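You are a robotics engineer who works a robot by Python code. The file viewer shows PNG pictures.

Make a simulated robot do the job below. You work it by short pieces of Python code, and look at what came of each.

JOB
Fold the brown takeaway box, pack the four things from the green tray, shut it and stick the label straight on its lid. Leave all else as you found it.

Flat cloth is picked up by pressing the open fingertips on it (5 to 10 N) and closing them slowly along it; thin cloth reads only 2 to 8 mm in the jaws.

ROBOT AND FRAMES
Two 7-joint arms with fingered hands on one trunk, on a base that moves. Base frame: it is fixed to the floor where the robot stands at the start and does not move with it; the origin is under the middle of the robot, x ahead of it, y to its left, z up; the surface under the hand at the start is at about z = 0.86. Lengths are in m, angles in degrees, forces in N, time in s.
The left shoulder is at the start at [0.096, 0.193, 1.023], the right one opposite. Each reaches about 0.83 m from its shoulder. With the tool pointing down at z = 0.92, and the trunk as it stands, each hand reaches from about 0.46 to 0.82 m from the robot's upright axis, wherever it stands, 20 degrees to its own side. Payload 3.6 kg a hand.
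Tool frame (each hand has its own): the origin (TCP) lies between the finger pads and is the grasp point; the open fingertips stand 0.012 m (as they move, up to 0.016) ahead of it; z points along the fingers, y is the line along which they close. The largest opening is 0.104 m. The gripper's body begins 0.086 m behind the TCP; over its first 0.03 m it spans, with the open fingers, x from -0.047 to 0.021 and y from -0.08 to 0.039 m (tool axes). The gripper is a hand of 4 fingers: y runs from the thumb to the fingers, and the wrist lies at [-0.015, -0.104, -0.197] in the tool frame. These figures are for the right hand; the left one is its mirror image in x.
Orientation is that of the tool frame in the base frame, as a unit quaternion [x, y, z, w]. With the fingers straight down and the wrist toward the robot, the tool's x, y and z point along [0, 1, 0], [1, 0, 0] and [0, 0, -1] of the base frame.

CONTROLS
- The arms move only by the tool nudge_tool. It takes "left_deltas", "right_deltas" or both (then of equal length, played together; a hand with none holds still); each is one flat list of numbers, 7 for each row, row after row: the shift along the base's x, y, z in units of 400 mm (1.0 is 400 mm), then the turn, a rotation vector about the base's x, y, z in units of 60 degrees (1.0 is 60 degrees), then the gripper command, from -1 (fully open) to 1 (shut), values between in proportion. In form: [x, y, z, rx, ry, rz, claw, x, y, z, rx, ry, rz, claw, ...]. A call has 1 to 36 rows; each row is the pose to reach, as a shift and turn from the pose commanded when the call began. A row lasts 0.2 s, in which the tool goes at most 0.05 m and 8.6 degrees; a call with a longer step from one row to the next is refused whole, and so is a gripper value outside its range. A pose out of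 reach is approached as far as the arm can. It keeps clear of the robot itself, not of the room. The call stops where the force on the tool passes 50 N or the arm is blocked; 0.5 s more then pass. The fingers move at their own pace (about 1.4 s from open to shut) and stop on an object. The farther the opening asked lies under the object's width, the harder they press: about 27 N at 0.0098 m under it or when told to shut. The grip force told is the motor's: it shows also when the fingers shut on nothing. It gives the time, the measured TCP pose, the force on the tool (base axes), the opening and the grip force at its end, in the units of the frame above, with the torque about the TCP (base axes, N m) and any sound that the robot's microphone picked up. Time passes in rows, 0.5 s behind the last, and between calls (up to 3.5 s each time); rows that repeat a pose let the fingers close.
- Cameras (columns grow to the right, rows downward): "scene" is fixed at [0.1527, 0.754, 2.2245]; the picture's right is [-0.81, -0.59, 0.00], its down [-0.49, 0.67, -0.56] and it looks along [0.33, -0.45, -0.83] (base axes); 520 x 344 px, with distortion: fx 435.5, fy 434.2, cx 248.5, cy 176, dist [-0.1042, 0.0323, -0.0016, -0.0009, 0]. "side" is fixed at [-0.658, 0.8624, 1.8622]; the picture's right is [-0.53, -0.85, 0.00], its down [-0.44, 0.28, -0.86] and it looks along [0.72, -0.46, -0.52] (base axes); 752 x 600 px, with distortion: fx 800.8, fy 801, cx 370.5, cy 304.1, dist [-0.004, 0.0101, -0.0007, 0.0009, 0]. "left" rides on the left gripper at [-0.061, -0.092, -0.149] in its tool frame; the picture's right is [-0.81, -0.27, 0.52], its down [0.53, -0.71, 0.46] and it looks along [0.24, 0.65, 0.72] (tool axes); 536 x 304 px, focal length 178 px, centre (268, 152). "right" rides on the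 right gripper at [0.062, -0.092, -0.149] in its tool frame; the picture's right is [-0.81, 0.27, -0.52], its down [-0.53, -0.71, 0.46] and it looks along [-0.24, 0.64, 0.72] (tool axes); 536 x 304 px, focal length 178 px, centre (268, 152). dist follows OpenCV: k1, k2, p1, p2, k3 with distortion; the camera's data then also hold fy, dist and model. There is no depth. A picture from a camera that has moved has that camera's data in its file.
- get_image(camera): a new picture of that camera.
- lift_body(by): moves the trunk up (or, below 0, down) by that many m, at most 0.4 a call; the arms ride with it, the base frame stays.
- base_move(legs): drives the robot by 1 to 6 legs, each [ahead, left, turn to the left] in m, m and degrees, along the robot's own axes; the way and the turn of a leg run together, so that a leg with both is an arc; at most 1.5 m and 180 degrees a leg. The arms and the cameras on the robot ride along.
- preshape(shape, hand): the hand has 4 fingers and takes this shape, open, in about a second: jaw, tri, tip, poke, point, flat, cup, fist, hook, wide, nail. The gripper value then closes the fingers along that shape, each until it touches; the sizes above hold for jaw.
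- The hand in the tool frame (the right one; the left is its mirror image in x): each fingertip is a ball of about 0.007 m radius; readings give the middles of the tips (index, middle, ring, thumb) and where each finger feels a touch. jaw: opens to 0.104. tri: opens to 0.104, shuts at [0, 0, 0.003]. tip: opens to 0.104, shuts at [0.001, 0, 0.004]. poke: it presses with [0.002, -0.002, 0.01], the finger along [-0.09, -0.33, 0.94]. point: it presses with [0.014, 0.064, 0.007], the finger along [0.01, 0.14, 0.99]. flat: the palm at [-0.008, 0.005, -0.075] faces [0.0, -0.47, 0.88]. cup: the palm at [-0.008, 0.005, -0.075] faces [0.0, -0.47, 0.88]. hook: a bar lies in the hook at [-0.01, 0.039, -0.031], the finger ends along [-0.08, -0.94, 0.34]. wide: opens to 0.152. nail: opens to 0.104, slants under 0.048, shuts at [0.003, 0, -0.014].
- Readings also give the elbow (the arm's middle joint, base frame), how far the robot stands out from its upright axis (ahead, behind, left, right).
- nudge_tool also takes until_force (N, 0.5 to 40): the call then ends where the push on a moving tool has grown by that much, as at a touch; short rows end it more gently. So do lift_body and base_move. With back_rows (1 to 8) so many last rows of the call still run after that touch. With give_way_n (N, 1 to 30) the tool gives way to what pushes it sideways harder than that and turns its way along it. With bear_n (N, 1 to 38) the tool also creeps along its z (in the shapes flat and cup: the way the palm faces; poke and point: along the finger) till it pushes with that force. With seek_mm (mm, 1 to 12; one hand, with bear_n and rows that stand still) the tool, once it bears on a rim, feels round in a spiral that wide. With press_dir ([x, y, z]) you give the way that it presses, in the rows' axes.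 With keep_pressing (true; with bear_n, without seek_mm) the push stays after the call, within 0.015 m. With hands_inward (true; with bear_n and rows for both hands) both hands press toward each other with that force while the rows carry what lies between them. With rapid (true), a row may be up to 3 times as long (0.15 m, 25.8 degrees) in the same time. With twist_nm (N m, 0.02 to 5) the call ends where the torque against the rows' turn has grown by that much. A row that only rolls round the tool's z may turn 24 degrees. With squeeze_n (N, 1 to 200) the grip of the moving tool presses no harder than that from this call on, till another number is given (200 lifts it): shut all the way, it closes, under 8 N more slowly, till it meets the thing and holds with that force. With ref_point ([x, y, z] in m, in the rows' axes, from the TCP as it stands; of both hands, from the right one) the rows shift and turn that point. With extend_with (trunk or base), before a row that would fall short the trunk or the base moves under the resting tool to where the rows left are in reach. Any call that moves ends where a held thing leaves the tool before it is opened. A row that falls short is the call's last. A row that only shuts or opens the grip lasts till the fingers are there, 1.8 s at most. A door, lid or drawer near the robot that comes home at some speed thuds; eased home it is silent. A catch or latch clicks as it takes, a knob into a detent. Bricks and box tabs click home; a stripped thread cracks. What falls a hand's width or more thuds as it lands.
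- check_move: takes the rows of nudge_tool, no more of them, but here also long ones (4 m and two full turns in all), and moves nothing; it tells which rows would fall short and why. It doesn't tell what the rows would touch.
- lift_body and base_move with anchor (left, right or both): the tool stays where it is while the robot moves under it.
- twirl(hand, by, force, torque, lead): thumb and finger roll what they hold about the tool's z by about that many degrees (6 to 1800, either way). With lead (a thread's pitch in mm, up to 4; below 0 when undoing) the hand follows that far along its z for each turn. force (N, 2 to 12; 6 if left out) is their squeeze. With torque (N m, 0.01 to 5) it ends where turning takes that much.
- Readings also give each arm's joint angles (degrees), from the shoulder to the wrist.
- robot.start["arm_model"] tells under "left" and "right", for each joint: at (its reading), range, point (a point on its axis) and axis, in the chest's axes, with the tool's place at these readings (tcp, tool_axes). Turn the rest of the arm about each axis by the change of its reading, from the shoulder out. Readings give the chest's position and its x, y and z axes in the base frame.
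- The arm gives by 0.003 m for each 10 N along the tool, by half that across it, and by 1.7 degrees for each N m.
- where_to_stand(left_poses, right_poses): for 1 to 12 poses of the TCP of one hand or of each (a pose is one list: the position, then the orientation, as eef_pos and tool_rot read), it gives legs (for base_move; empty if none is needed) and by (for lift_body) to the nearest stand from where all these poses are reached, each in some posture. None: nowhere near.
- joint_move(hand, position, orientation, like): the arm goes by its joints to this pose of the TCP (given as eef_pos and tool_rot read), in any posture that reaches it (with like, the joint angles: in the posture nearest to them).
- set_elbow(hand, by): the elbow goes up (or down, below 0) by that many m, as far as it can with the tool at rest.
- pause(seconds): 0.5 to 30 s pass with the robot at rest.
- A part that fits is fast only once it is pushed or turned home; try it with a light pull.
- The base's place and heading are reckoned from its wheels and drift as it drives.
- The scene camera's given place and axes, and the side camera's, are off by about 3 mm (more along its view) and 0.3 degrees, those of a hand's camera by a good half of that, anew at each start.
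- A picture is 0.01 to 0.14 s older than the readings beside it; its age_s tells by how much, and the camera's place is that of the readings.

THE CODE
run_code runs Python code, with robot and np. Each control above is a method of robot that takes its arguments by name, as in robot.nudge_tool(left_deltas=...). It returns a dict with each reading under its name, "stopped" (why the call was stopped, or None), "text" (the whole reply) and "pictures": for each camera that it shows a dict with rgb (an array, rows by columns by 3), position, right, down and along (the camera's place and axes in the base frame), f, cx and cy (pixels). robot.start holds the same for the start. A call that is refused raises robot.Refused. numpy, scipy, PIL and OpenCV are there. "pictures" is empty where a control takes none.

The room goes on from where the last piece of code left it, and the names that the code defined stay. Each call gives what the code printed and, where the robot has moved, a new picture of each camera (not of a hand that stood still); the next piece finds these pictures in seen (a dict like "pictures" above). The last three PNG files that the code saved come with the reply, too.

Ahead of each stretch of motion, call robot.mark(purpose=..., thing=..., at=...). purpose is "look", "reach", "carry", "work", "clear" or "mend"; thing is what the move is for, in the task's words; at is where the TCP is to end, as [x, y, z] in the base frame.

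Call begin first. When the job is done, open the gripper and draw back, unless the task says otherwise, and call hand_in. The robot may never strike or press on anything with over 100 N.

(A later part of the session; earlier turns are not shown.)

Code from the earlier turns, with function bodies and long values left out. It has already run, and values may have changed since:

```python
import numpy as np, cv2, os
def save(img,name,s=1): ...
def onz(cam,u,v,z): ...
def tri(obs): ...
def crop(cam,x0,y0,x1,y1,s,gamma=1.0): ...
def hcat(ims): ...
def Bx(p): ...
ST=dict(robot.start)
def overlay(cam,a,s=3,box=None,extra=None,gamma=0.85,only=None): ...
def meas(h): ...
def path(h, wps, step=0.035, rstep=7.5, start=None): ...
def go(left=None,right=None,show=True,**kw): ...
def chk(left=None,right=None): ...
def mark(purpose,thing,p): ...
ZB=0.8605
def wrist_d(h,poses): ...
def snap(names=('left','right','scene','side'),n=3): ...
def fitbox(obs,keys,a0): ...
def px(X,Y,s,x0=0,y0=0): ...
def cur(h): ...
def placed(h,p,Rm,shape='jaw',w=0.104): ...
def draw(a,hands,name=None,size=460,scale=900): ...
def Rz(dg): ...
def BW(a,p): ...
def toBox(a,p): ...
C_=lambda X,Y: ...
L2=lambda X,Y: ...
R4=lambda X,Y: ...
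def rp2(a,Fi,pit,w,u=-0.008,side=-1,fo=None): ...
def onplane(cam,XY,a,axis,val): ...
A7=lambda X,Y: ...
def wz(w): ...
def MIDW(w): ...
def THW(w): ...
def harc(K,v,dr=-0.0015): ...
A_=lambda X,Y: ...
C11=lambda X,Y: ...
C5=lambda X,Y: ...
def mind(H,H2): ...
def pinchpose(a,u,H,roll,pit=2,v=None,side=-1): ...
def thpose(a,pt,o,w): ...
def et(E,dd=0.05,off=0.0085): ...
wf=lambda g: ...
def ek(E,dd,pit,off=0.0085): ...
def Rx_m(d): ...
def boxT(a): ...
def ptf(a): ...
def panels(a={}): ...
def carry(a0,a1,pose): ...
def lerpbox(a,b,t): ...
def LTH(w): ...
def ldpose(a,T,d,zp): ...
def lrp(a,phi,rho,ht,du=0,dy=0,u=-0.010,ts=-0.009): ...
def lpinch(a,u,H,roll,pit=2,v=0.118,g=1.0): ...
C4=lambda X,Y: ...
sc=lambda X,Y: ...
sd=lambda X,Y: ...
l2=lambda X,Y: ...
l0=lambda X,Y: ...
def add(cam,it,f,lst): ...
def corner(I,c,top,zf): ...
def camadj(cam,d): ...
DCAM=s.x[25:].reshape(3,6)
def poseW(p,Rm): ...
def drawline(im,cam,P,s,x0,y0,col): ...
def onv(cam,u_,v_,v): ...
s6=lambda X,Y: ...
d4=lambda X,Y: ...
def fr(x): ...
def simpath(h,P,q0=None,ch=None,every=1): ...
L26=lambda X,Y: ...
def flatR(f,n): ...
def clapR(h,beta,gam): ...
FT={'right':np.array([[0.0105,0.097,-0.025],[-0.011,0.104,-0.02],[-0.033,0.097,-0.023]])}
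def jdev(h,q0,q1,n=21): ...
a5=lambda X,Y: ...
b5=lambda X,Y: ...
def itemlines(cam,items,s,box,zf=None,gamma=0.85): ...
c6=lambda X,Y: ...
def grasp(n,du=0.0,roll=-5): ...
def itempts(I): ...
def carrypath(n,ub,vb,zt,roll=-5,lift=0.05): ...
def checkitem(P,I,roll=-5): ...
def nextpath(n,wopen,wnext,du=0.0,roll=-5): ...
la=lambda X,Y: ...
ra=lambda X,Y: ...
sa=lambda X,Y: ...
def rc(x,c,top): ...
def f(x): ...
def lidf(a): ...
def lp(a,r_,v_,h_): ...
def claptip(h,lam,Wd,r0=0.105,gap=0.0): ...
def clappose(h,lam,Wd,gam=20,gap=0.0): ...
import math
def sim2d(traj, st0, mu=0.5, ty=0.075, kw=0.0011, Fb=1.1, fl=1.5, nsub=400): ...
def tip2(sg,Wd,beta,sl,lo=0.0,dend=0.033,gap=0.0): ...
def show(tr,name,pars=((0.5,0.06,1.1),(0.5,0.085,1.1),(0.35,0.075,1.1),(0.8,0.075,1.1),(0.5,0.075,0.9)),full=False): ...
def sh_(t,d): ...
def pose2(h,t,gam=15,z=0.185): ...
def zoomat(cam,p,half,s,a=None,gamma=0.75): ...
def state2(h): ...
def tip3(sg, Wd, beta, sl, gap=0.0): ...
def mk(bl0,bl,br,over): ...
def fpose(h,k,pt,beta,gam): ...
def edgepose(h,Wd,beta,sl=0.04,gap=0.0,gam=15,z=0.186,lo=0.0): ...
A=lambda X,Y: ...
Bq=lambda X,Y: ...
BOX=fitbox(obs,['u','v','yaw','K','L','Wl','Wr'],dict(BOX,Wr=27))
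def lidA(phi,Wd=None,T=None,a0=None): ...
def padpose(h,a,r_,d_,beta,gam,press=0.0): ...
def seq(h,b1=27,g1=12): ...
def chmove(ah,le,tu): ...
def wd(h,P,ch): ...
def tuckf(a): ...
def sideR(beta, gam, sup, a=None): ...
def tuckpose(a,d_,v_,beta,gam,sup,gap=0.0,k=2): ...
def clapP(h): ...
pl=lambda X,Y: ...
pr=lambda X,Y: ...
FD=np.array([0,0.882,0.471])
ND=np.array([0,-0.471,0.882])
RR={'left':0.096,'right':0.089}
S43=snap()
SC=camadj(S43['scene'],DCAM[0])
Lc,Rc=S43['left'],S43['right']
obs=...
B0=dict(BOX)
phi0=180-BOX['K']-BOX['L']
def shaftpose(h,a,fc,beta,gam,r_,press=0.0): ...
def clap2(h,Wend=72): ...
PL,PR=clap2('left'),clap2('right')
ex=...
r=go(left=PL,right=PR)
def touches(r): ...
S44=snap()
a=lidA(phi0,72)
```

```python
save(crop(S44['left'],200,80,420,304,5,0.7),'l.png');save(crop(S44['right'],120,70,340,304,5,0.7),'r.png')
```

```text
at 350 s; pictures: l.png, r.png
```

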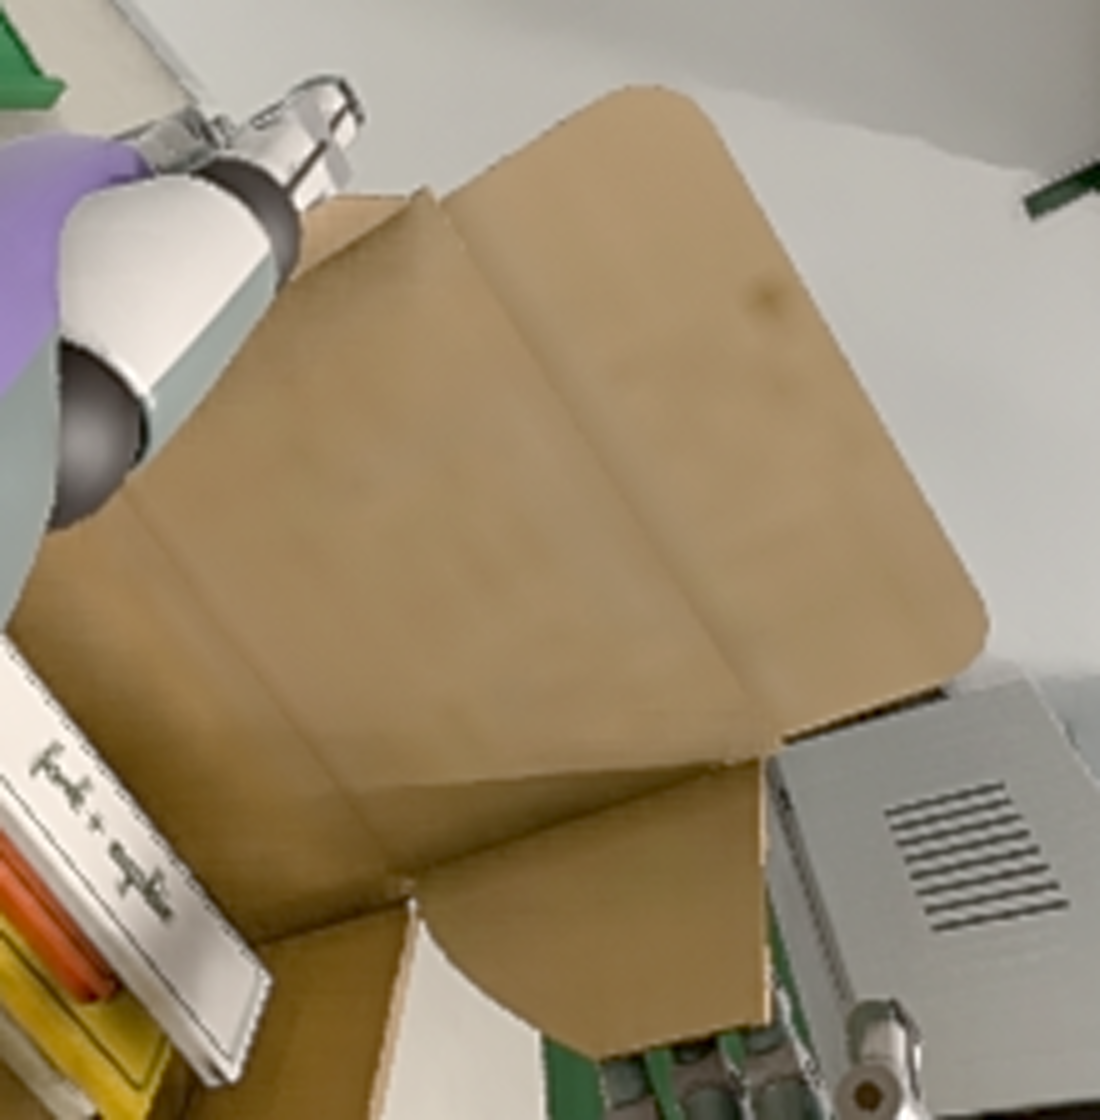

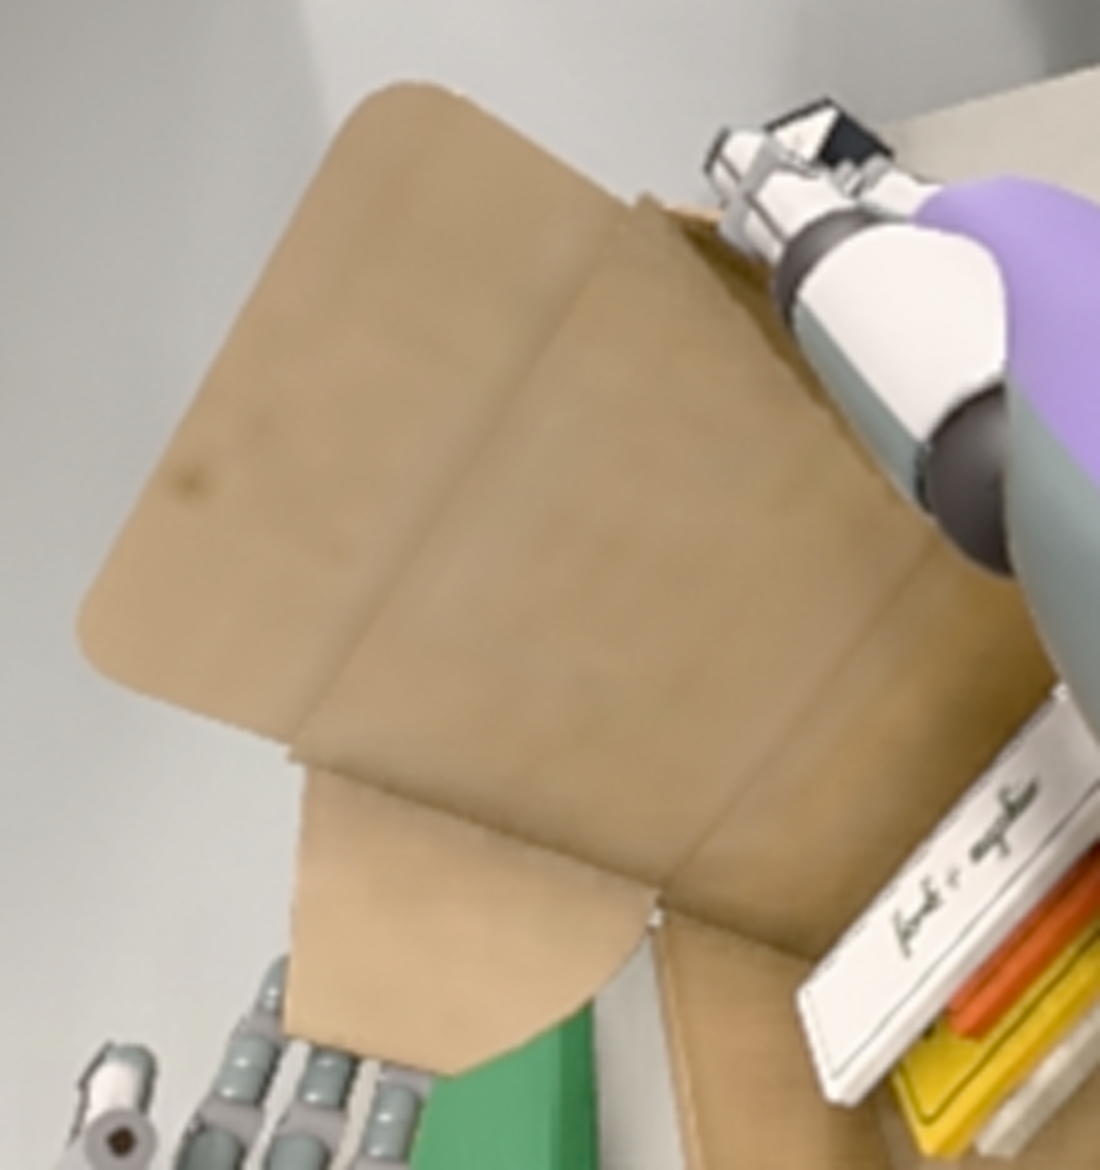

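```python
Lc,Rc=S44['left'],S44['right']
pl=lambda X,Y:px(X,Y,5,200,80);pr=lambda X,Y:px(X,Y,5,120,70)
obs=[(Lc,'L',(0.308,0.11),pl(427,187)),(Lc,'L',(0.308,-0.11),pl(780,752)),(Rc,'L',(0.308,0.11),pr(287,757)),(Rc,'L',(0.308,-0.11),pr(642,193)),
(Lc,'L',(0.158,-0.11),pl(402,878)),(Rc,'L',(0.158,0.11),pr(657,890)),(Lc,'Wr',(0.277,-0.181),pl(768,1022)),(Lc,'Wr',(0.224,-0.181),pl(595,1060)),(Rc,'Wl',(0.277,0.181),pr(285,1035)),(Rc,'Wl',(0.224,0.181),pr(450,1076))]
for n,l,r_ in [('TL',(427,187),(287,757)),('TR',(780,752),(642,193)),('spot',(768,298),(187,482))]:
    p,res=tri([(Lc,*pl(*l)),(Rc,*pr(*r_))]);print(n,toBox(BOX,Bx(p)).round(4),res)
a=fitbox(obs,['u','v','yaw','L','Wl','Wr'],dict(BOX,Wl=70,Wr=70))
print('shift in box frame',toBox(BOX,[a['u'],a['v'],ZB]))
B0=dict(BOX);BOX.update(a);phi0=180-BOX['K']-BOX['L'];print(phi0)
touches(ST)
```

```text
TL [0.0981 0.1045 0.2317] [array([ 1. , -0.6]), array([0.9, 0.5])]
TR [ 0.0915 -0.1142  0.2317] [array([ 1.4, -0.5]), array([1.4, 1. ])]
spot [0.0996 0.0261 0.2967] [array([ 1.6, -0.7]), array([1.6, 0.7])]
{'u': -0.0661, 'v': 0.0544, 'yaw': -16.8478, 'L': 0.6228, 'Wl': 61.8766, 'Wr': 72.8051} res [ 0.3 -1.4  1.  -0.2  1.1  0.4  1.7  1.5  0.7 -0.5  2.1  0.   0.3 -0.2 -0.2  0.  -0.4  0.   0.3 -0.2]
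shift in box frame [ 0.005  -0.0002  0.    ]
93.23410910041754
left 2 f 0.0586 n -0.0675 r,v,h [ 0.079   0.1371 -0.0694] box [0.0172 0.1371 0.1641]
left deflection n [0.7 1.  0.9] x [-0.4  0.3 -1.5]
right 0 f 0.0421 n -0.0679 r,v,h [ 0.1157 -0.1347 -0.0684] box [ 0.0202 -0.1347  0.2006]
right 2 f 0.0465 n -0.0672 r,v,h [ 0.0723 -0.1338 -0.0689] box [ 0.0173 -0.1338  0.1574]
right deflection n [ 0.7  0.4 -0. ] x [1.1 0.8 0.3]
at 350 s; pictures: none, as the robot has not moved
```

```python
def shaftpose(h,a,fc,beta,gam,r_,press=0.0):
    sg=1 if h=='left' else -1;w=math.radians(a['Wl' if h=='left' else 'Wr'])
    c=lp(a,r_,sg*(0.11+0.071*math.cos(w)+0.0012-press),-0.071*math.sin(w))
    Rm=Rz(a['yaw']-BOX['yaw'])@clapR(h,beta,gam)
    pt=np.array([FT[h][1][0],0,0])+FD*fc+ND*np.interp(fc,[-0.008,0.021,0.04,0.06,0.0745],[-0.076,-0.0695,-0.068,-0.0675,-0.061])
    return c-Rm@pt,Rm,-1
BOX['v']+=0.0008
def clap3(h):
    f0={'left':(0.053,0.049,0.047),'right':(0.045,0.046,0.046)}[h]
    P=[shaftpose(h,lidA(phi0,Wd),fc,b,10,RR[h]+0.007,0.0015) for Wd,fc,b in zip((74,79,84),f0,(-9,-8,-7))]
    P+=[padpose(h,lidA(phi0,Wd),RR[h],0.034,b,10,press=pr_) for Wd,b,pr_ in ((88,-4,0.0005),(92,1,0.0015),(95,7,0.0025),(97,13,0.003))]
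    return P
PL,PR=clap3('left'),clap3('right')
for h,P in (('left',PL),('right',PR)): print(np.array([toBox(BOX,p+Rm@FT[h][1]) for p,Rm,g in [(*cur(h),-1)]+P]).round(4))
c=chk(PL,PR)
if 'every row' in c['text']:
    mark('work','wings of the lid',PR[-1][0])
    r=go(left=PL,right=PR);touches(r)
    S45=snap();a=lidA(phi0,97)
    save(hcat([overlay(S45['left'],a,3,(120,40,420,304)),overlay(S45['right'],a,3,(120,40,420,304))]),'a1.png')
    save(zoomat(camadj(S45['scene'],DCAM[0]),[-0.05,0.05,0.98],70,7,a),'s.png')
```

```text
[[0.0473 0.1416 0.1798]
 [0.0498 0.1333 0.1826]
 [0.0523 0.1272 0.182 ]
 [0.0535 0.1206 0.1817]
 [0.0538 0.1192 0.1791]
 [0.0532 0.1158 0.1791]
 [0.0531 0.113  0.1791]
 [0.053  0.1113 0.1791]]
[[ 0.0588 -0.1382  0.1728]
 [ 0.0572 -0.1343  0.1743]
 [ 0.0549 -0.1275  0.1745]
 [ 0.054  -0.1207  0.1746]
 [ 0.0534 -0.1192  0.1721]
 [ 0.0528 -0.1158  0.1721]
 [ 0.0527 -0.113   0.1721]
 [ 0.0526 -0.1113  0.1721]]
every row is in reach
left fingertips at the last pose, as now bent (base frame): [[0.483, -0.159, 1.064], [0.488, -0.164, 1.039], [0.479, -0.154, 1.02], [0.457, -0.128, 1.1]]
right fingertips at the last pose, as now bent (base frame): [[0.356, -0.344, 1.056], [0.363, -0.346, 1.032], [0.35, -0.342, 1.011], [0.319, -0.329, 1.091]]
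t 352.6 stopped: None
  left B [-0.0868  0.1289  1.0654] y [ 0.99 -0.02 -0.15] z [-0.03 -1.   -0.09] F_B [0.9 1.7 0.7] w 0.0961 gf 0.1 q [17.3, 45.4, -30.0, 113.0, 66.1, -14.3, 71.0]
  right B [-0.1243  0.0032  1.0561] y [ 0.83 -0.53 -0.15] z [ 0.53  0.85 -0.08] F_B [-0.7 -2.5  0.7] w 0.0961 gf 0.0 q [7.9, 35.3, -24.6, 119.5, 23.0, -19.5, 103.0]
  > left_touch: [-, [0.01, 0.105, -0.0144], [0.0321, 0.0939, -0.0162], -]
  > right_touch: [[0.0121, 0.0946, -0.0193], [-0.0098, 0.107, -0.0161], -, -]
  > left joints allow a turn about the tool's z of: [360.0, -180.0]
  > right joints allow a turn about the tool's z of: [180.0, -360.0]
left 1 f 0.0858 n -0.0622 r,v,h [ 0.0974  0.1073 -0.0343] box [0.0532 0.1073 0.1805]
left 2 f 0.0752 n -0.0585 r,v,h [ 0.0766  0.107  -0.0479] box [0.0385 0.107  0.1605]
left deflection n [ 0.7 -0.8  4.2] x [-0.4 -0.6 -1.3]
right 0 f 0.0743 n -0.0616 r,v,h [ 0.1116 -0.1102 -0.042 ] box [ 0.0463 -0.1102  0.1951]
right 1 f 0.0868 n -0.0646 r,v,h [ 0.0885 -0.1113 -0.0317] box [ 0.0554 -0.1113  0.1715]
right deflection n [ 0.3 -2.5  0.7] x [1.2 0.1 1. ]
at 353 s; pictures: scene, right, left, side, a1.png, s.png
```

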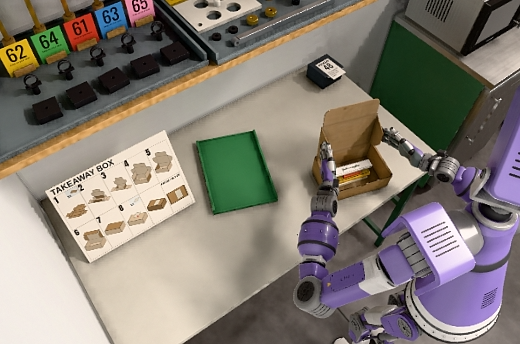

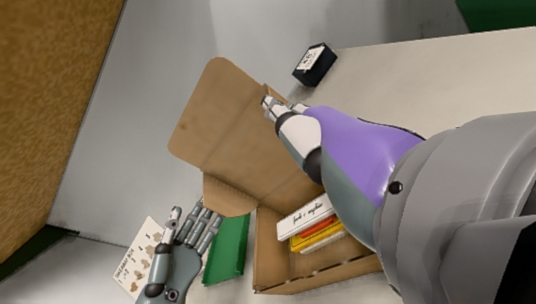

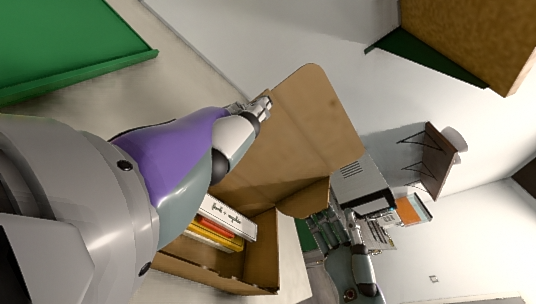

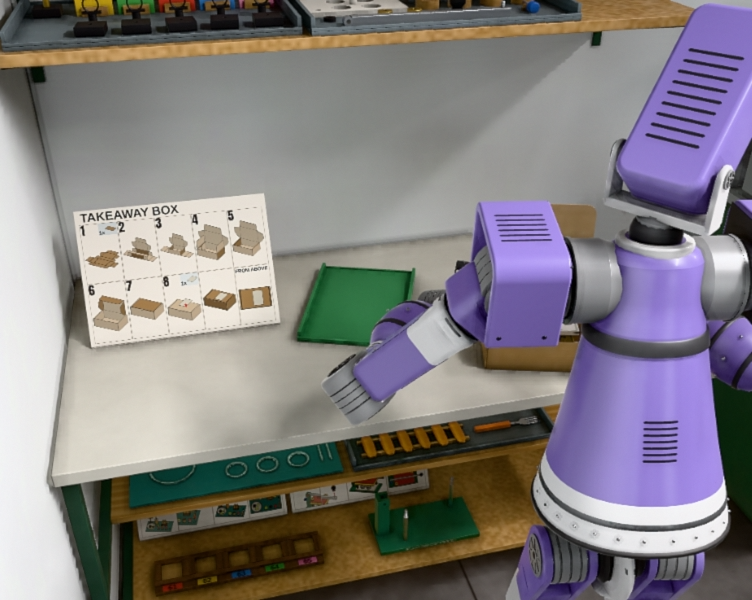

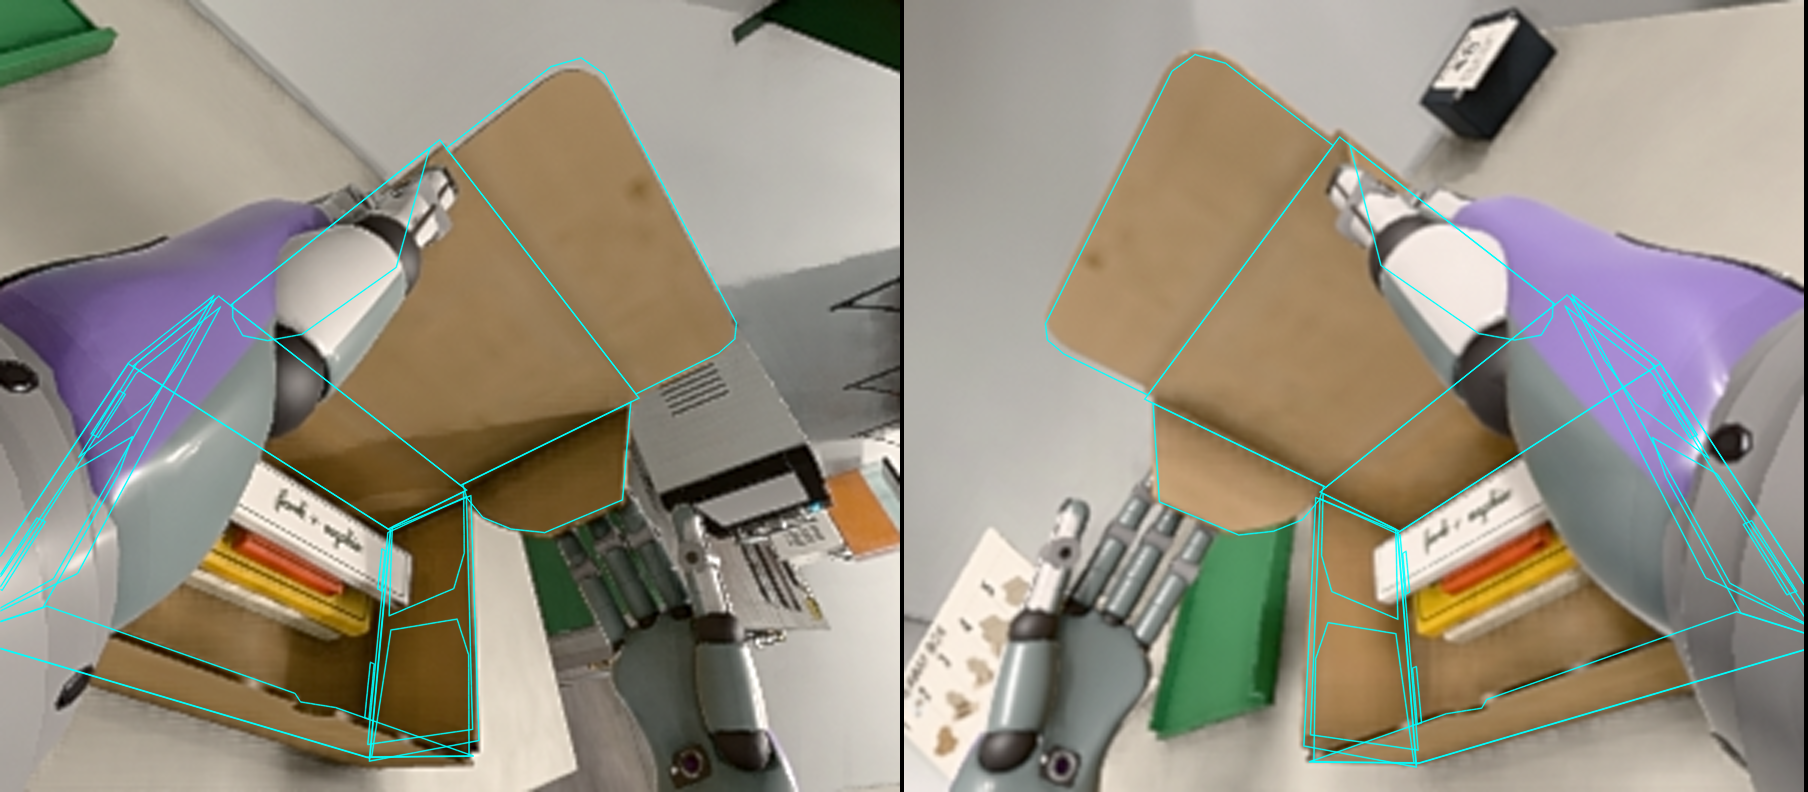

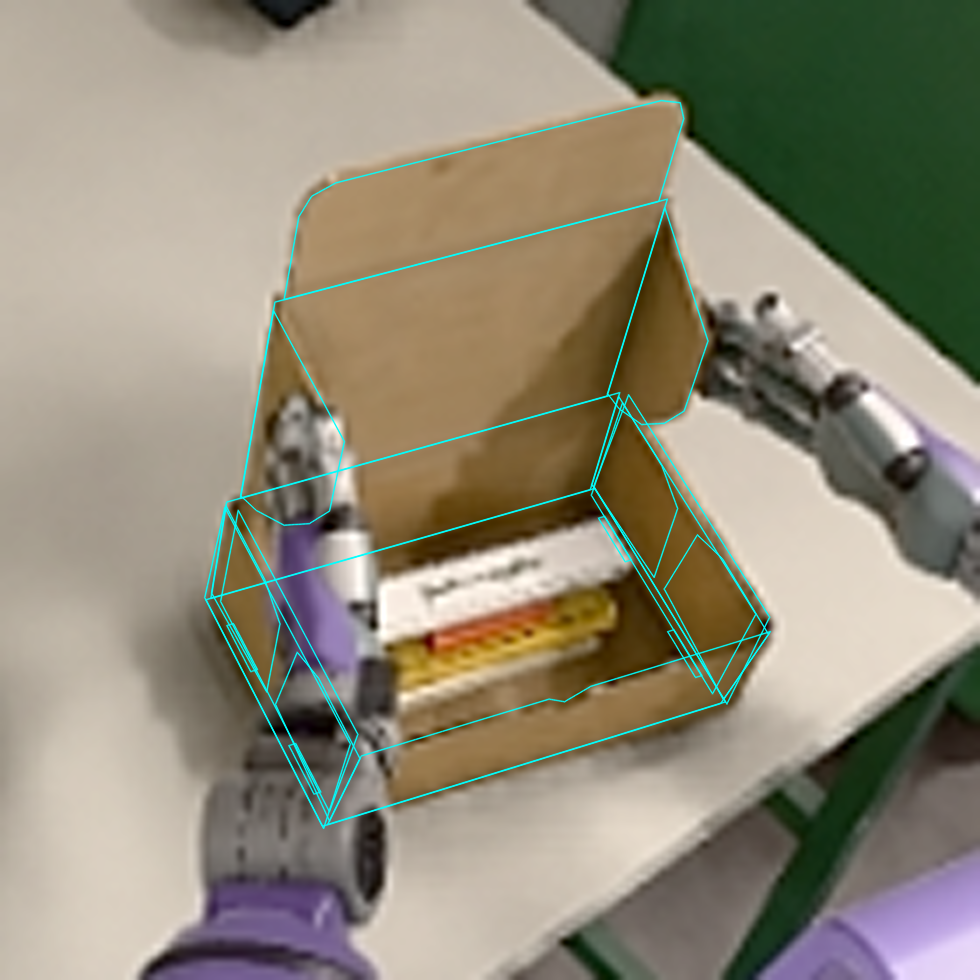

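```python
def lowP(h,phs,betas,gams,dr=0.003,press=0.0042):
    return [padpose(h,lidA(ph,97),RR[h]-dr,0.034,b,g,press=press) for ph,b,g in zip(phs,betas,gams)]
phs=[phi0-2,87,82,76,70,65];be=[15,17,18,19,20,20];ga=[10]*6
PL,PR=lowP('left',phs,be,ga),lowP('right',phs,be,ga)
c=chk(PL,PR)
if 'every row' in c['text']:
    mark('work','lid of the takeaway box',PR[-1][0])
    r=go(left=PL,right=PR)
    S46=snap();a=lidA(65,97);Bs=dict(BOX);BOX.update(a);touches(r)
    save(hcat([overlay(S46['left'],a,3,(120,40,420,304)),overlay(S46['right'],a,3,(120,40,420,304))]),'a1.png')
    save(zoomat(camadj(S46['scene'],DCAM[0]),[-0.05,0.05,0.98],70,7,a),'s.png')
```

```text
every row is in reach
left fingertips at the last pose, as now bent (base frame): [[0.449, -0.136, 1.036], [0.454, -0.141, 1.012], [0.443, -0.133, 0.992], [0.426, -0.102, 1.072]]
right fingertips at the last pose, as now bent (base frame): [[0.325, -0.323, 1.029], [0.332, -0.327, 1.004], [0.318, -0.32, 0.984], [0.286, -0.312, 1.064]]
t 354.6 stopped: None
  left B [-0.1275  0.1499  1.037 ] y [ 0.98 -0.14 -0.14] z [-0.15 -0.98 -0.09] F_B [0.1 1.3 1.4] w 0.0961 gf 0.0 q [7.2, 44.8, -21.8, 111.6, 105.2, -21.2, 27.0]
  right B [-0.1691  0.0064  1.0283] y [ 0.89 -0.43 -0.15] z [ 0.42  0.9  -0.08] F_B [-0.5 -1.5 -0.4] w 0.0 gf 0.1 q [5.5, 46.3, -30.8, 118.6, 29.3, -6.8, 101.2]
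  > left_touch: [-, [0.0101, 0.106, -0.0134], -, -]
  > right_touch: [-, [-0.0111, 0.1054, -0.0122], -, -]
  > left joints allow a turn about the tool's z of: [170.0, 0.0]
  > right joints allow a turn about the tool's z of: [180.0, -360.0]
left 1 f 0.0872 n -0.0617 r,v,h [ 0.0932  0.1026 -0.0316] box [0.014  0.1026 0.1524]
left deflection n [ 0.7 -0.1  5.9] x [-0.4 -0.3 -1.9]
right 1 f 0.0872 n -0.0604 r,v,h [ 0.0834 -0.105  -0.0348] box [ 0.0152 -0.105   0.1422]
right deflection n [0.8 1.9 0.7] x [ 0.7 -0.8  1. ]
at 355 s; pictures: scene, right, left, side, a1.png, s.png
```

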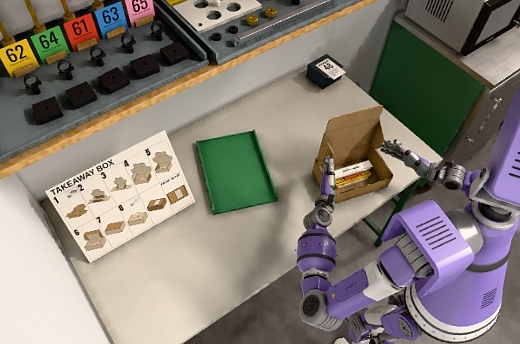

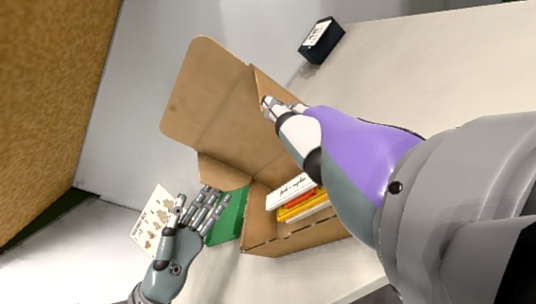

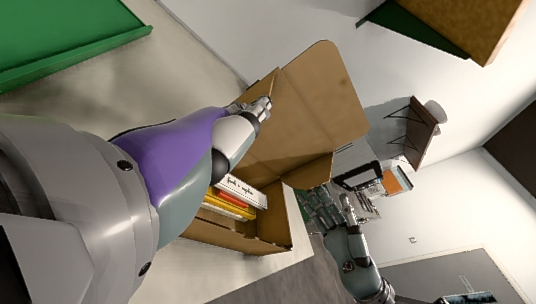

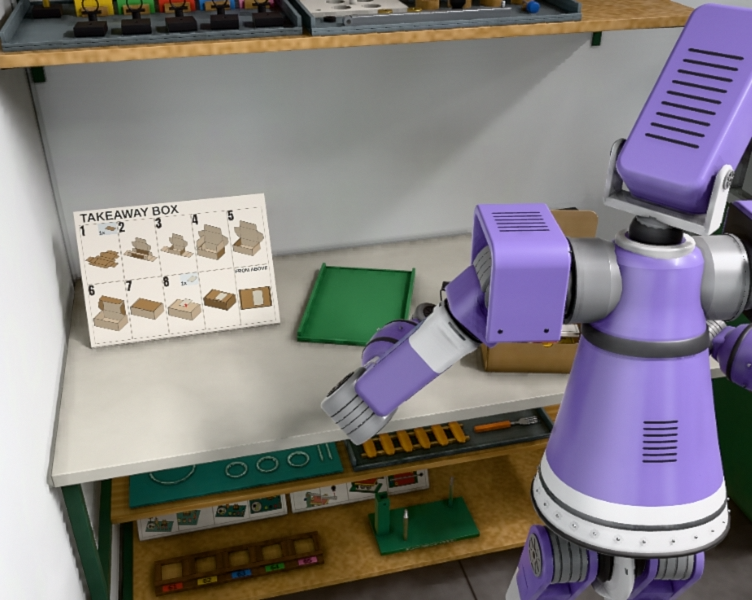

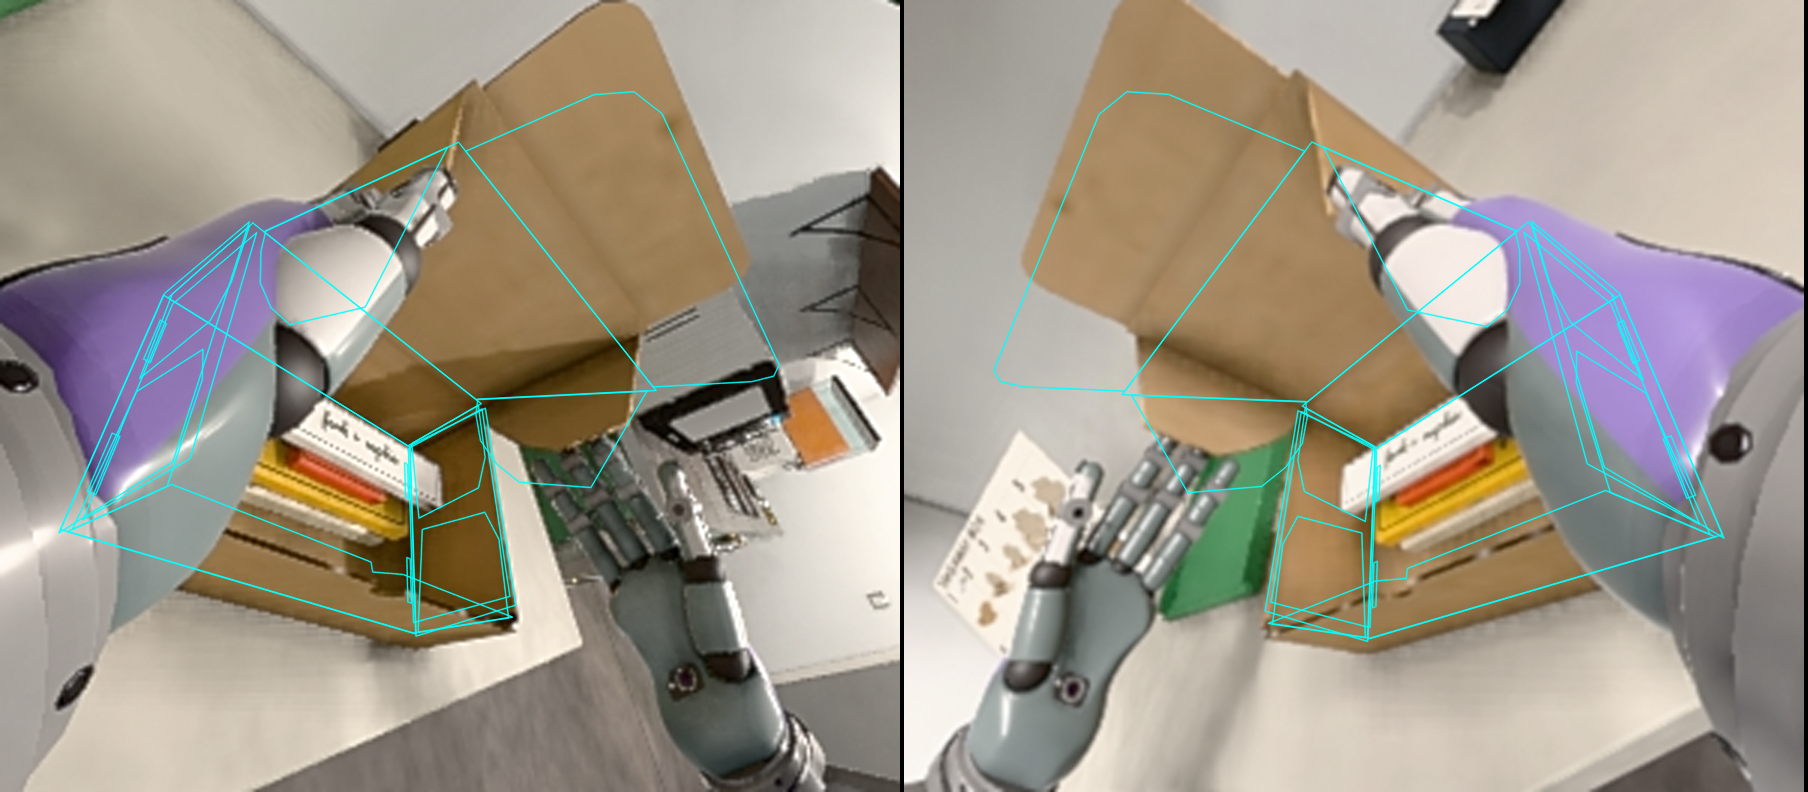

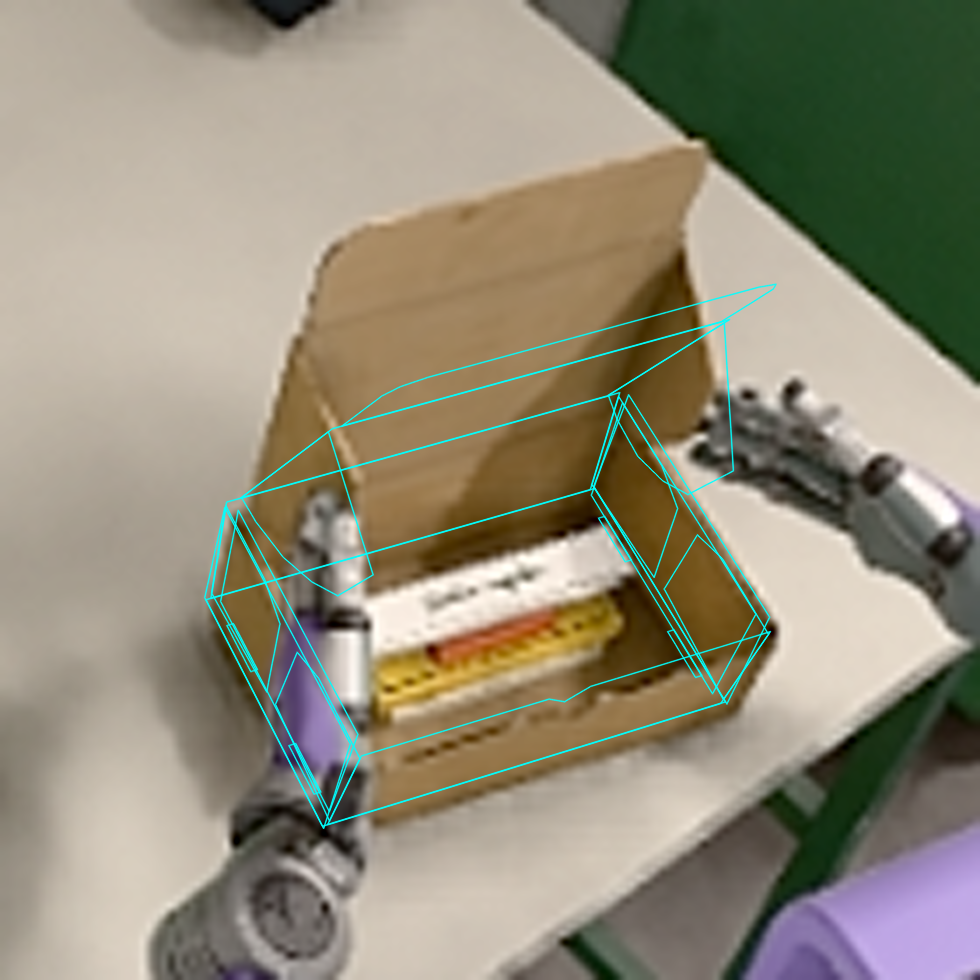

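```python
save(crop(S46['left'],200,30,400,265,5,0.7),'l.png');save(crop(S46['right'],145,25,345,265,5,0.7),'r.png')
```

```text
at 355 s; pictures: l.png, r.png
```

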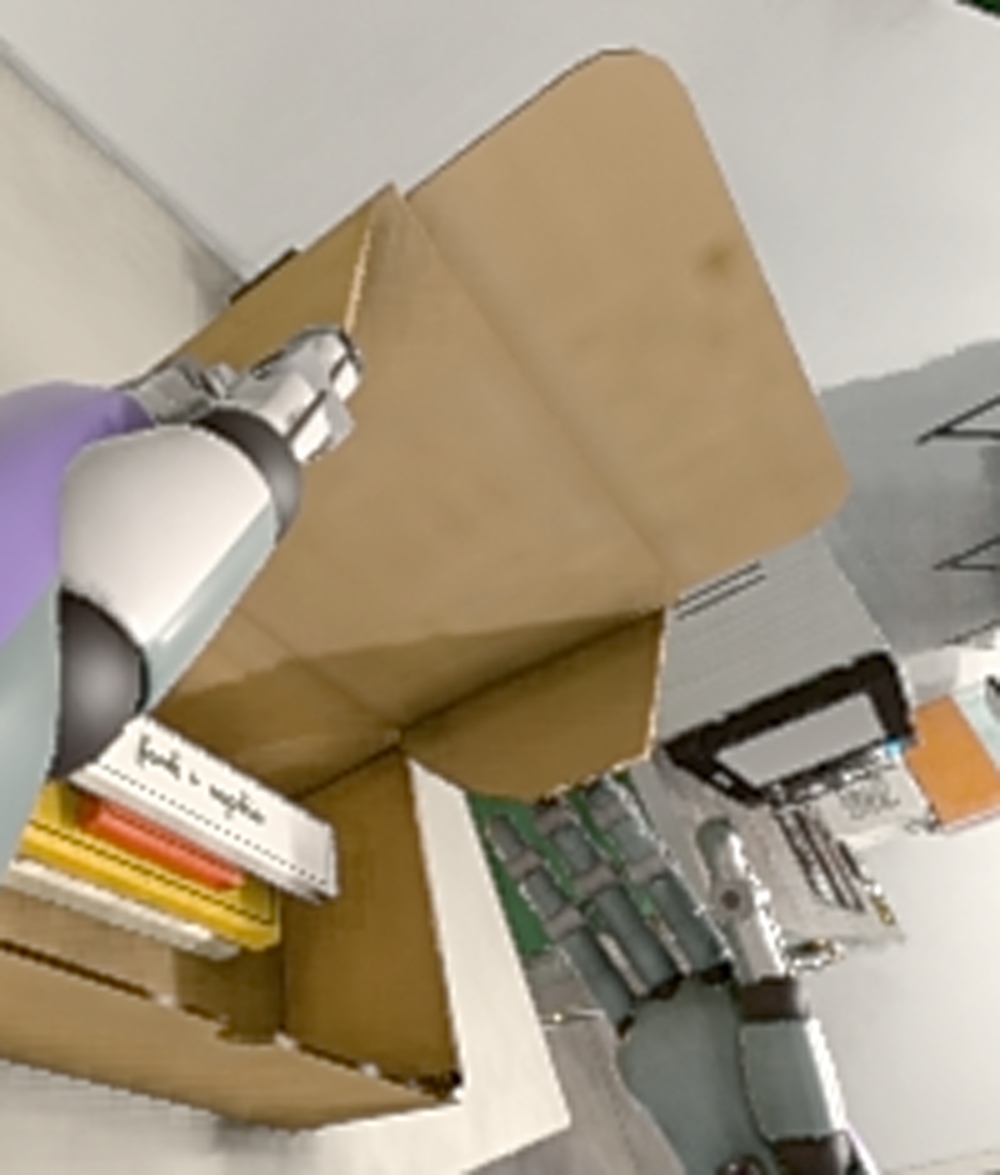

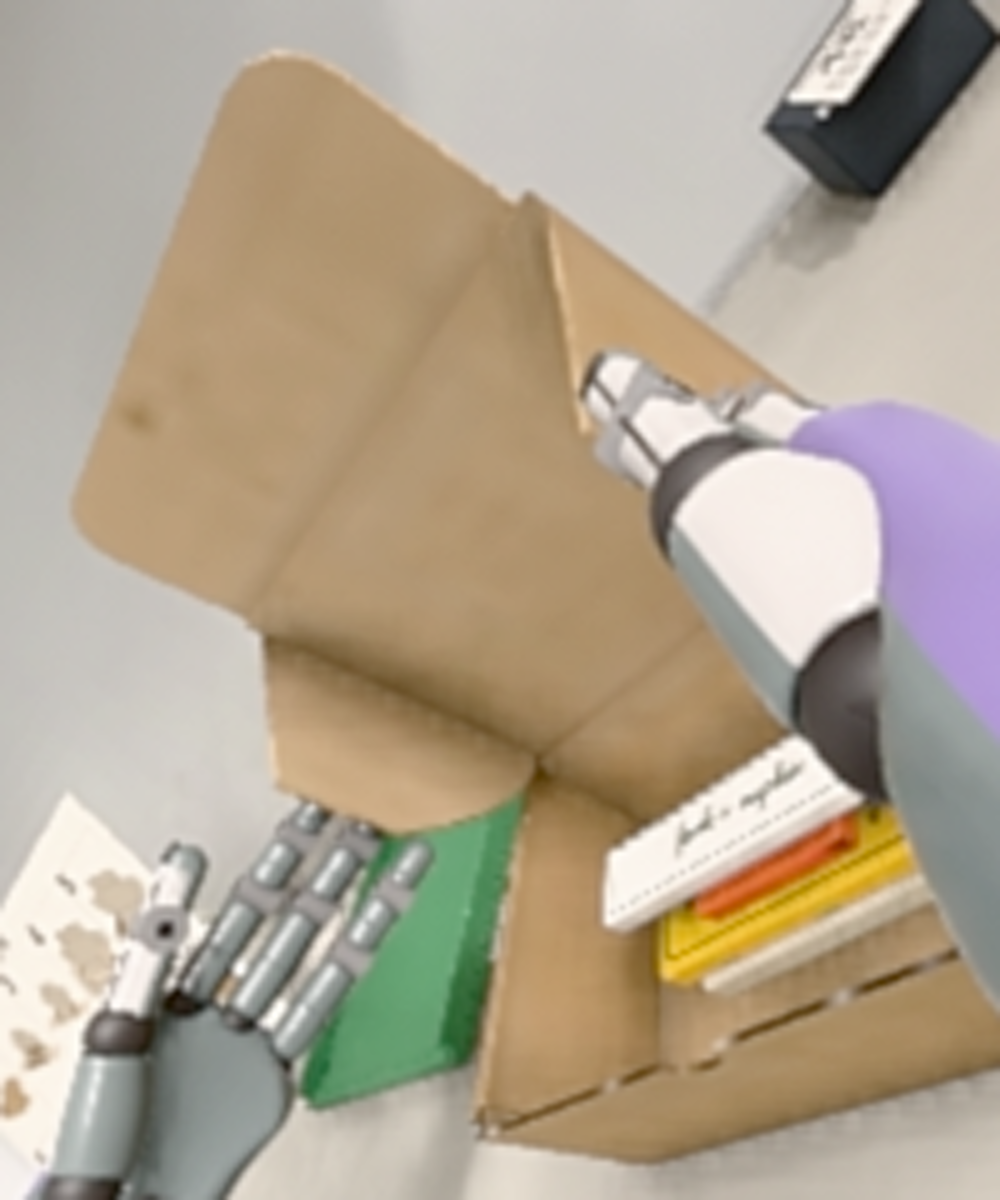

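```python
Lc,Rc=S46['left'],S46['right']
pl=lambda X,Y:px(X,Y,5,200,30);pr=lambda X,Y:px(X,Y,5,145,25)
obs=[(Lc,'L',(0.308,0.11),pl(392,185)),(Lc,'L',(0.308,-0.11),pl(675,600)),(Rc,'L',(0.308,0.11),pr(250,626)),(Rc,'L',(0.308,-0.11),pr(527,192)),
(Lc,'L',(0.158,-0.11),pl(393,736)),(Rc,'L',(0.158,0.11),pr(540,762)),(Lc,'Wr',(0.277,-0.181),pl(650,757)),(Lc,'Wr',(0.224,-0.181),pl(535,803)),(Rc,'Wl',(0.277,0.181),pr(277,788)),(Rc,'Wl',(0.224,0.181),pr(400,835)),(Rc,'Wr',(0.277,-0.181),pr(585,433)),
(Lc,'F',(-0.158,-0.118),pl(460,1095)),(Rc,'F',(-0.158,0.118),pr(480,1135)),(Lc,'floor',(-0.078,-0.121),pl(285,1133)),(Rc,'floor',(-0.078,0.121),pr(660,1165)),(Lc,'floor',(0.0745,-0.111),pl(293,800)),(Rc,'floor',(0.0745,0.111),pr(648,820))]
a=fitbox(obs,['u','v','yaw','K','L','Wl','Wr'],dict(BOX,L=5))
print('shift in box frame',toBox(BOX,[a['u'],a['v'],ZB]))
BOX.update(a);phi0=180-BOX['K']-BOX['L'];print(phi0)
touches(ST)
o,er,ev,eh=lidf(BOX)
for h in ('left','right'):
    p,Rm=meas(h);print(h,np.array([[(p+Rm@np.array(x)-o)@e for e in (er,ev,eh)] for x in ST[h+'_fingertips']]).round(4))
print(ST['left_fingertips'],ST['right_fingertips'])
save(hcat([overlay(Lc,BOX,3,(120,20,420,284)),overlay(Rc,BOX,3,(120,20,420,284))]),'a1.png')
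```

```text
{'u': -0.0727, 'v': 0.0561, 'yaw': -16.7638, 'K': 89.4088, 'L': 2.2809, 'Wl': 97.3146, 'Wr': 99.1185} res [ 0.  -1.3  2.4 -0.2 -0.4  0.3  1.4  0.6  0.8 -0.3  1.1  0.1  1.1 -0.6 -0.6  0.  -0.3 -0.   0.6  0.3  0.1 -0.  -0.3  0.6  0.1 -0.3  2.1 -1.  -2.2 -0.6 -4.1
  0.4  5.   2. ]
shift in box frame [-0.0066 -0.0011  0.    ]
88.31029806067727
left 1 f 0.0872 n -0.0617 r,v,h [ 0.0726  0.1036 -0.0545] box [0.0208 0.1036 0.1524]
left deflection n [ 0.7 -0.1  5.9] x [-0.4 -0.3 -1.9]
right 1 f 0.0872 n -0.0604 r,v,h [ 0.0623 -0.1039 -0.0539] box [ 0.0216 -0.1039  0.1422]
right deflection n [0.8 1.9 0.7] x [ 0.7 -0.8  1. ]
left [[ 0.097   0.1118 -0.0622]
 [ 0.0731  0.1096 -0.0555]
 [ 0.0542  0.1092 -0.0714]
 [ 0.1328  0.1263 -0.0987]]
right [[ 0.0876 -0.1128 -0.0593]
 [ 0.0626 -0.1092 -0.0548]
 [ 0.0438 -0.1151 -0.0677]
 [ 0.1241 -0.127  -0.0973]]
[[-0.0119, 0.0955, -0.0247], [0.0102, 0.1058, -0.0195], [0.0316, 0.0935, -0.0195], [-0.0393, 0.0559, -0.0472]] [[0.0122, 0.097, -0.0238], [-0.0113, 0.1053, -0.0175], [-0.0325, 0.0969, -0.0236], [0.04, 0.0557, -0.0461]]
at 355 s; pictures: a1.png
```

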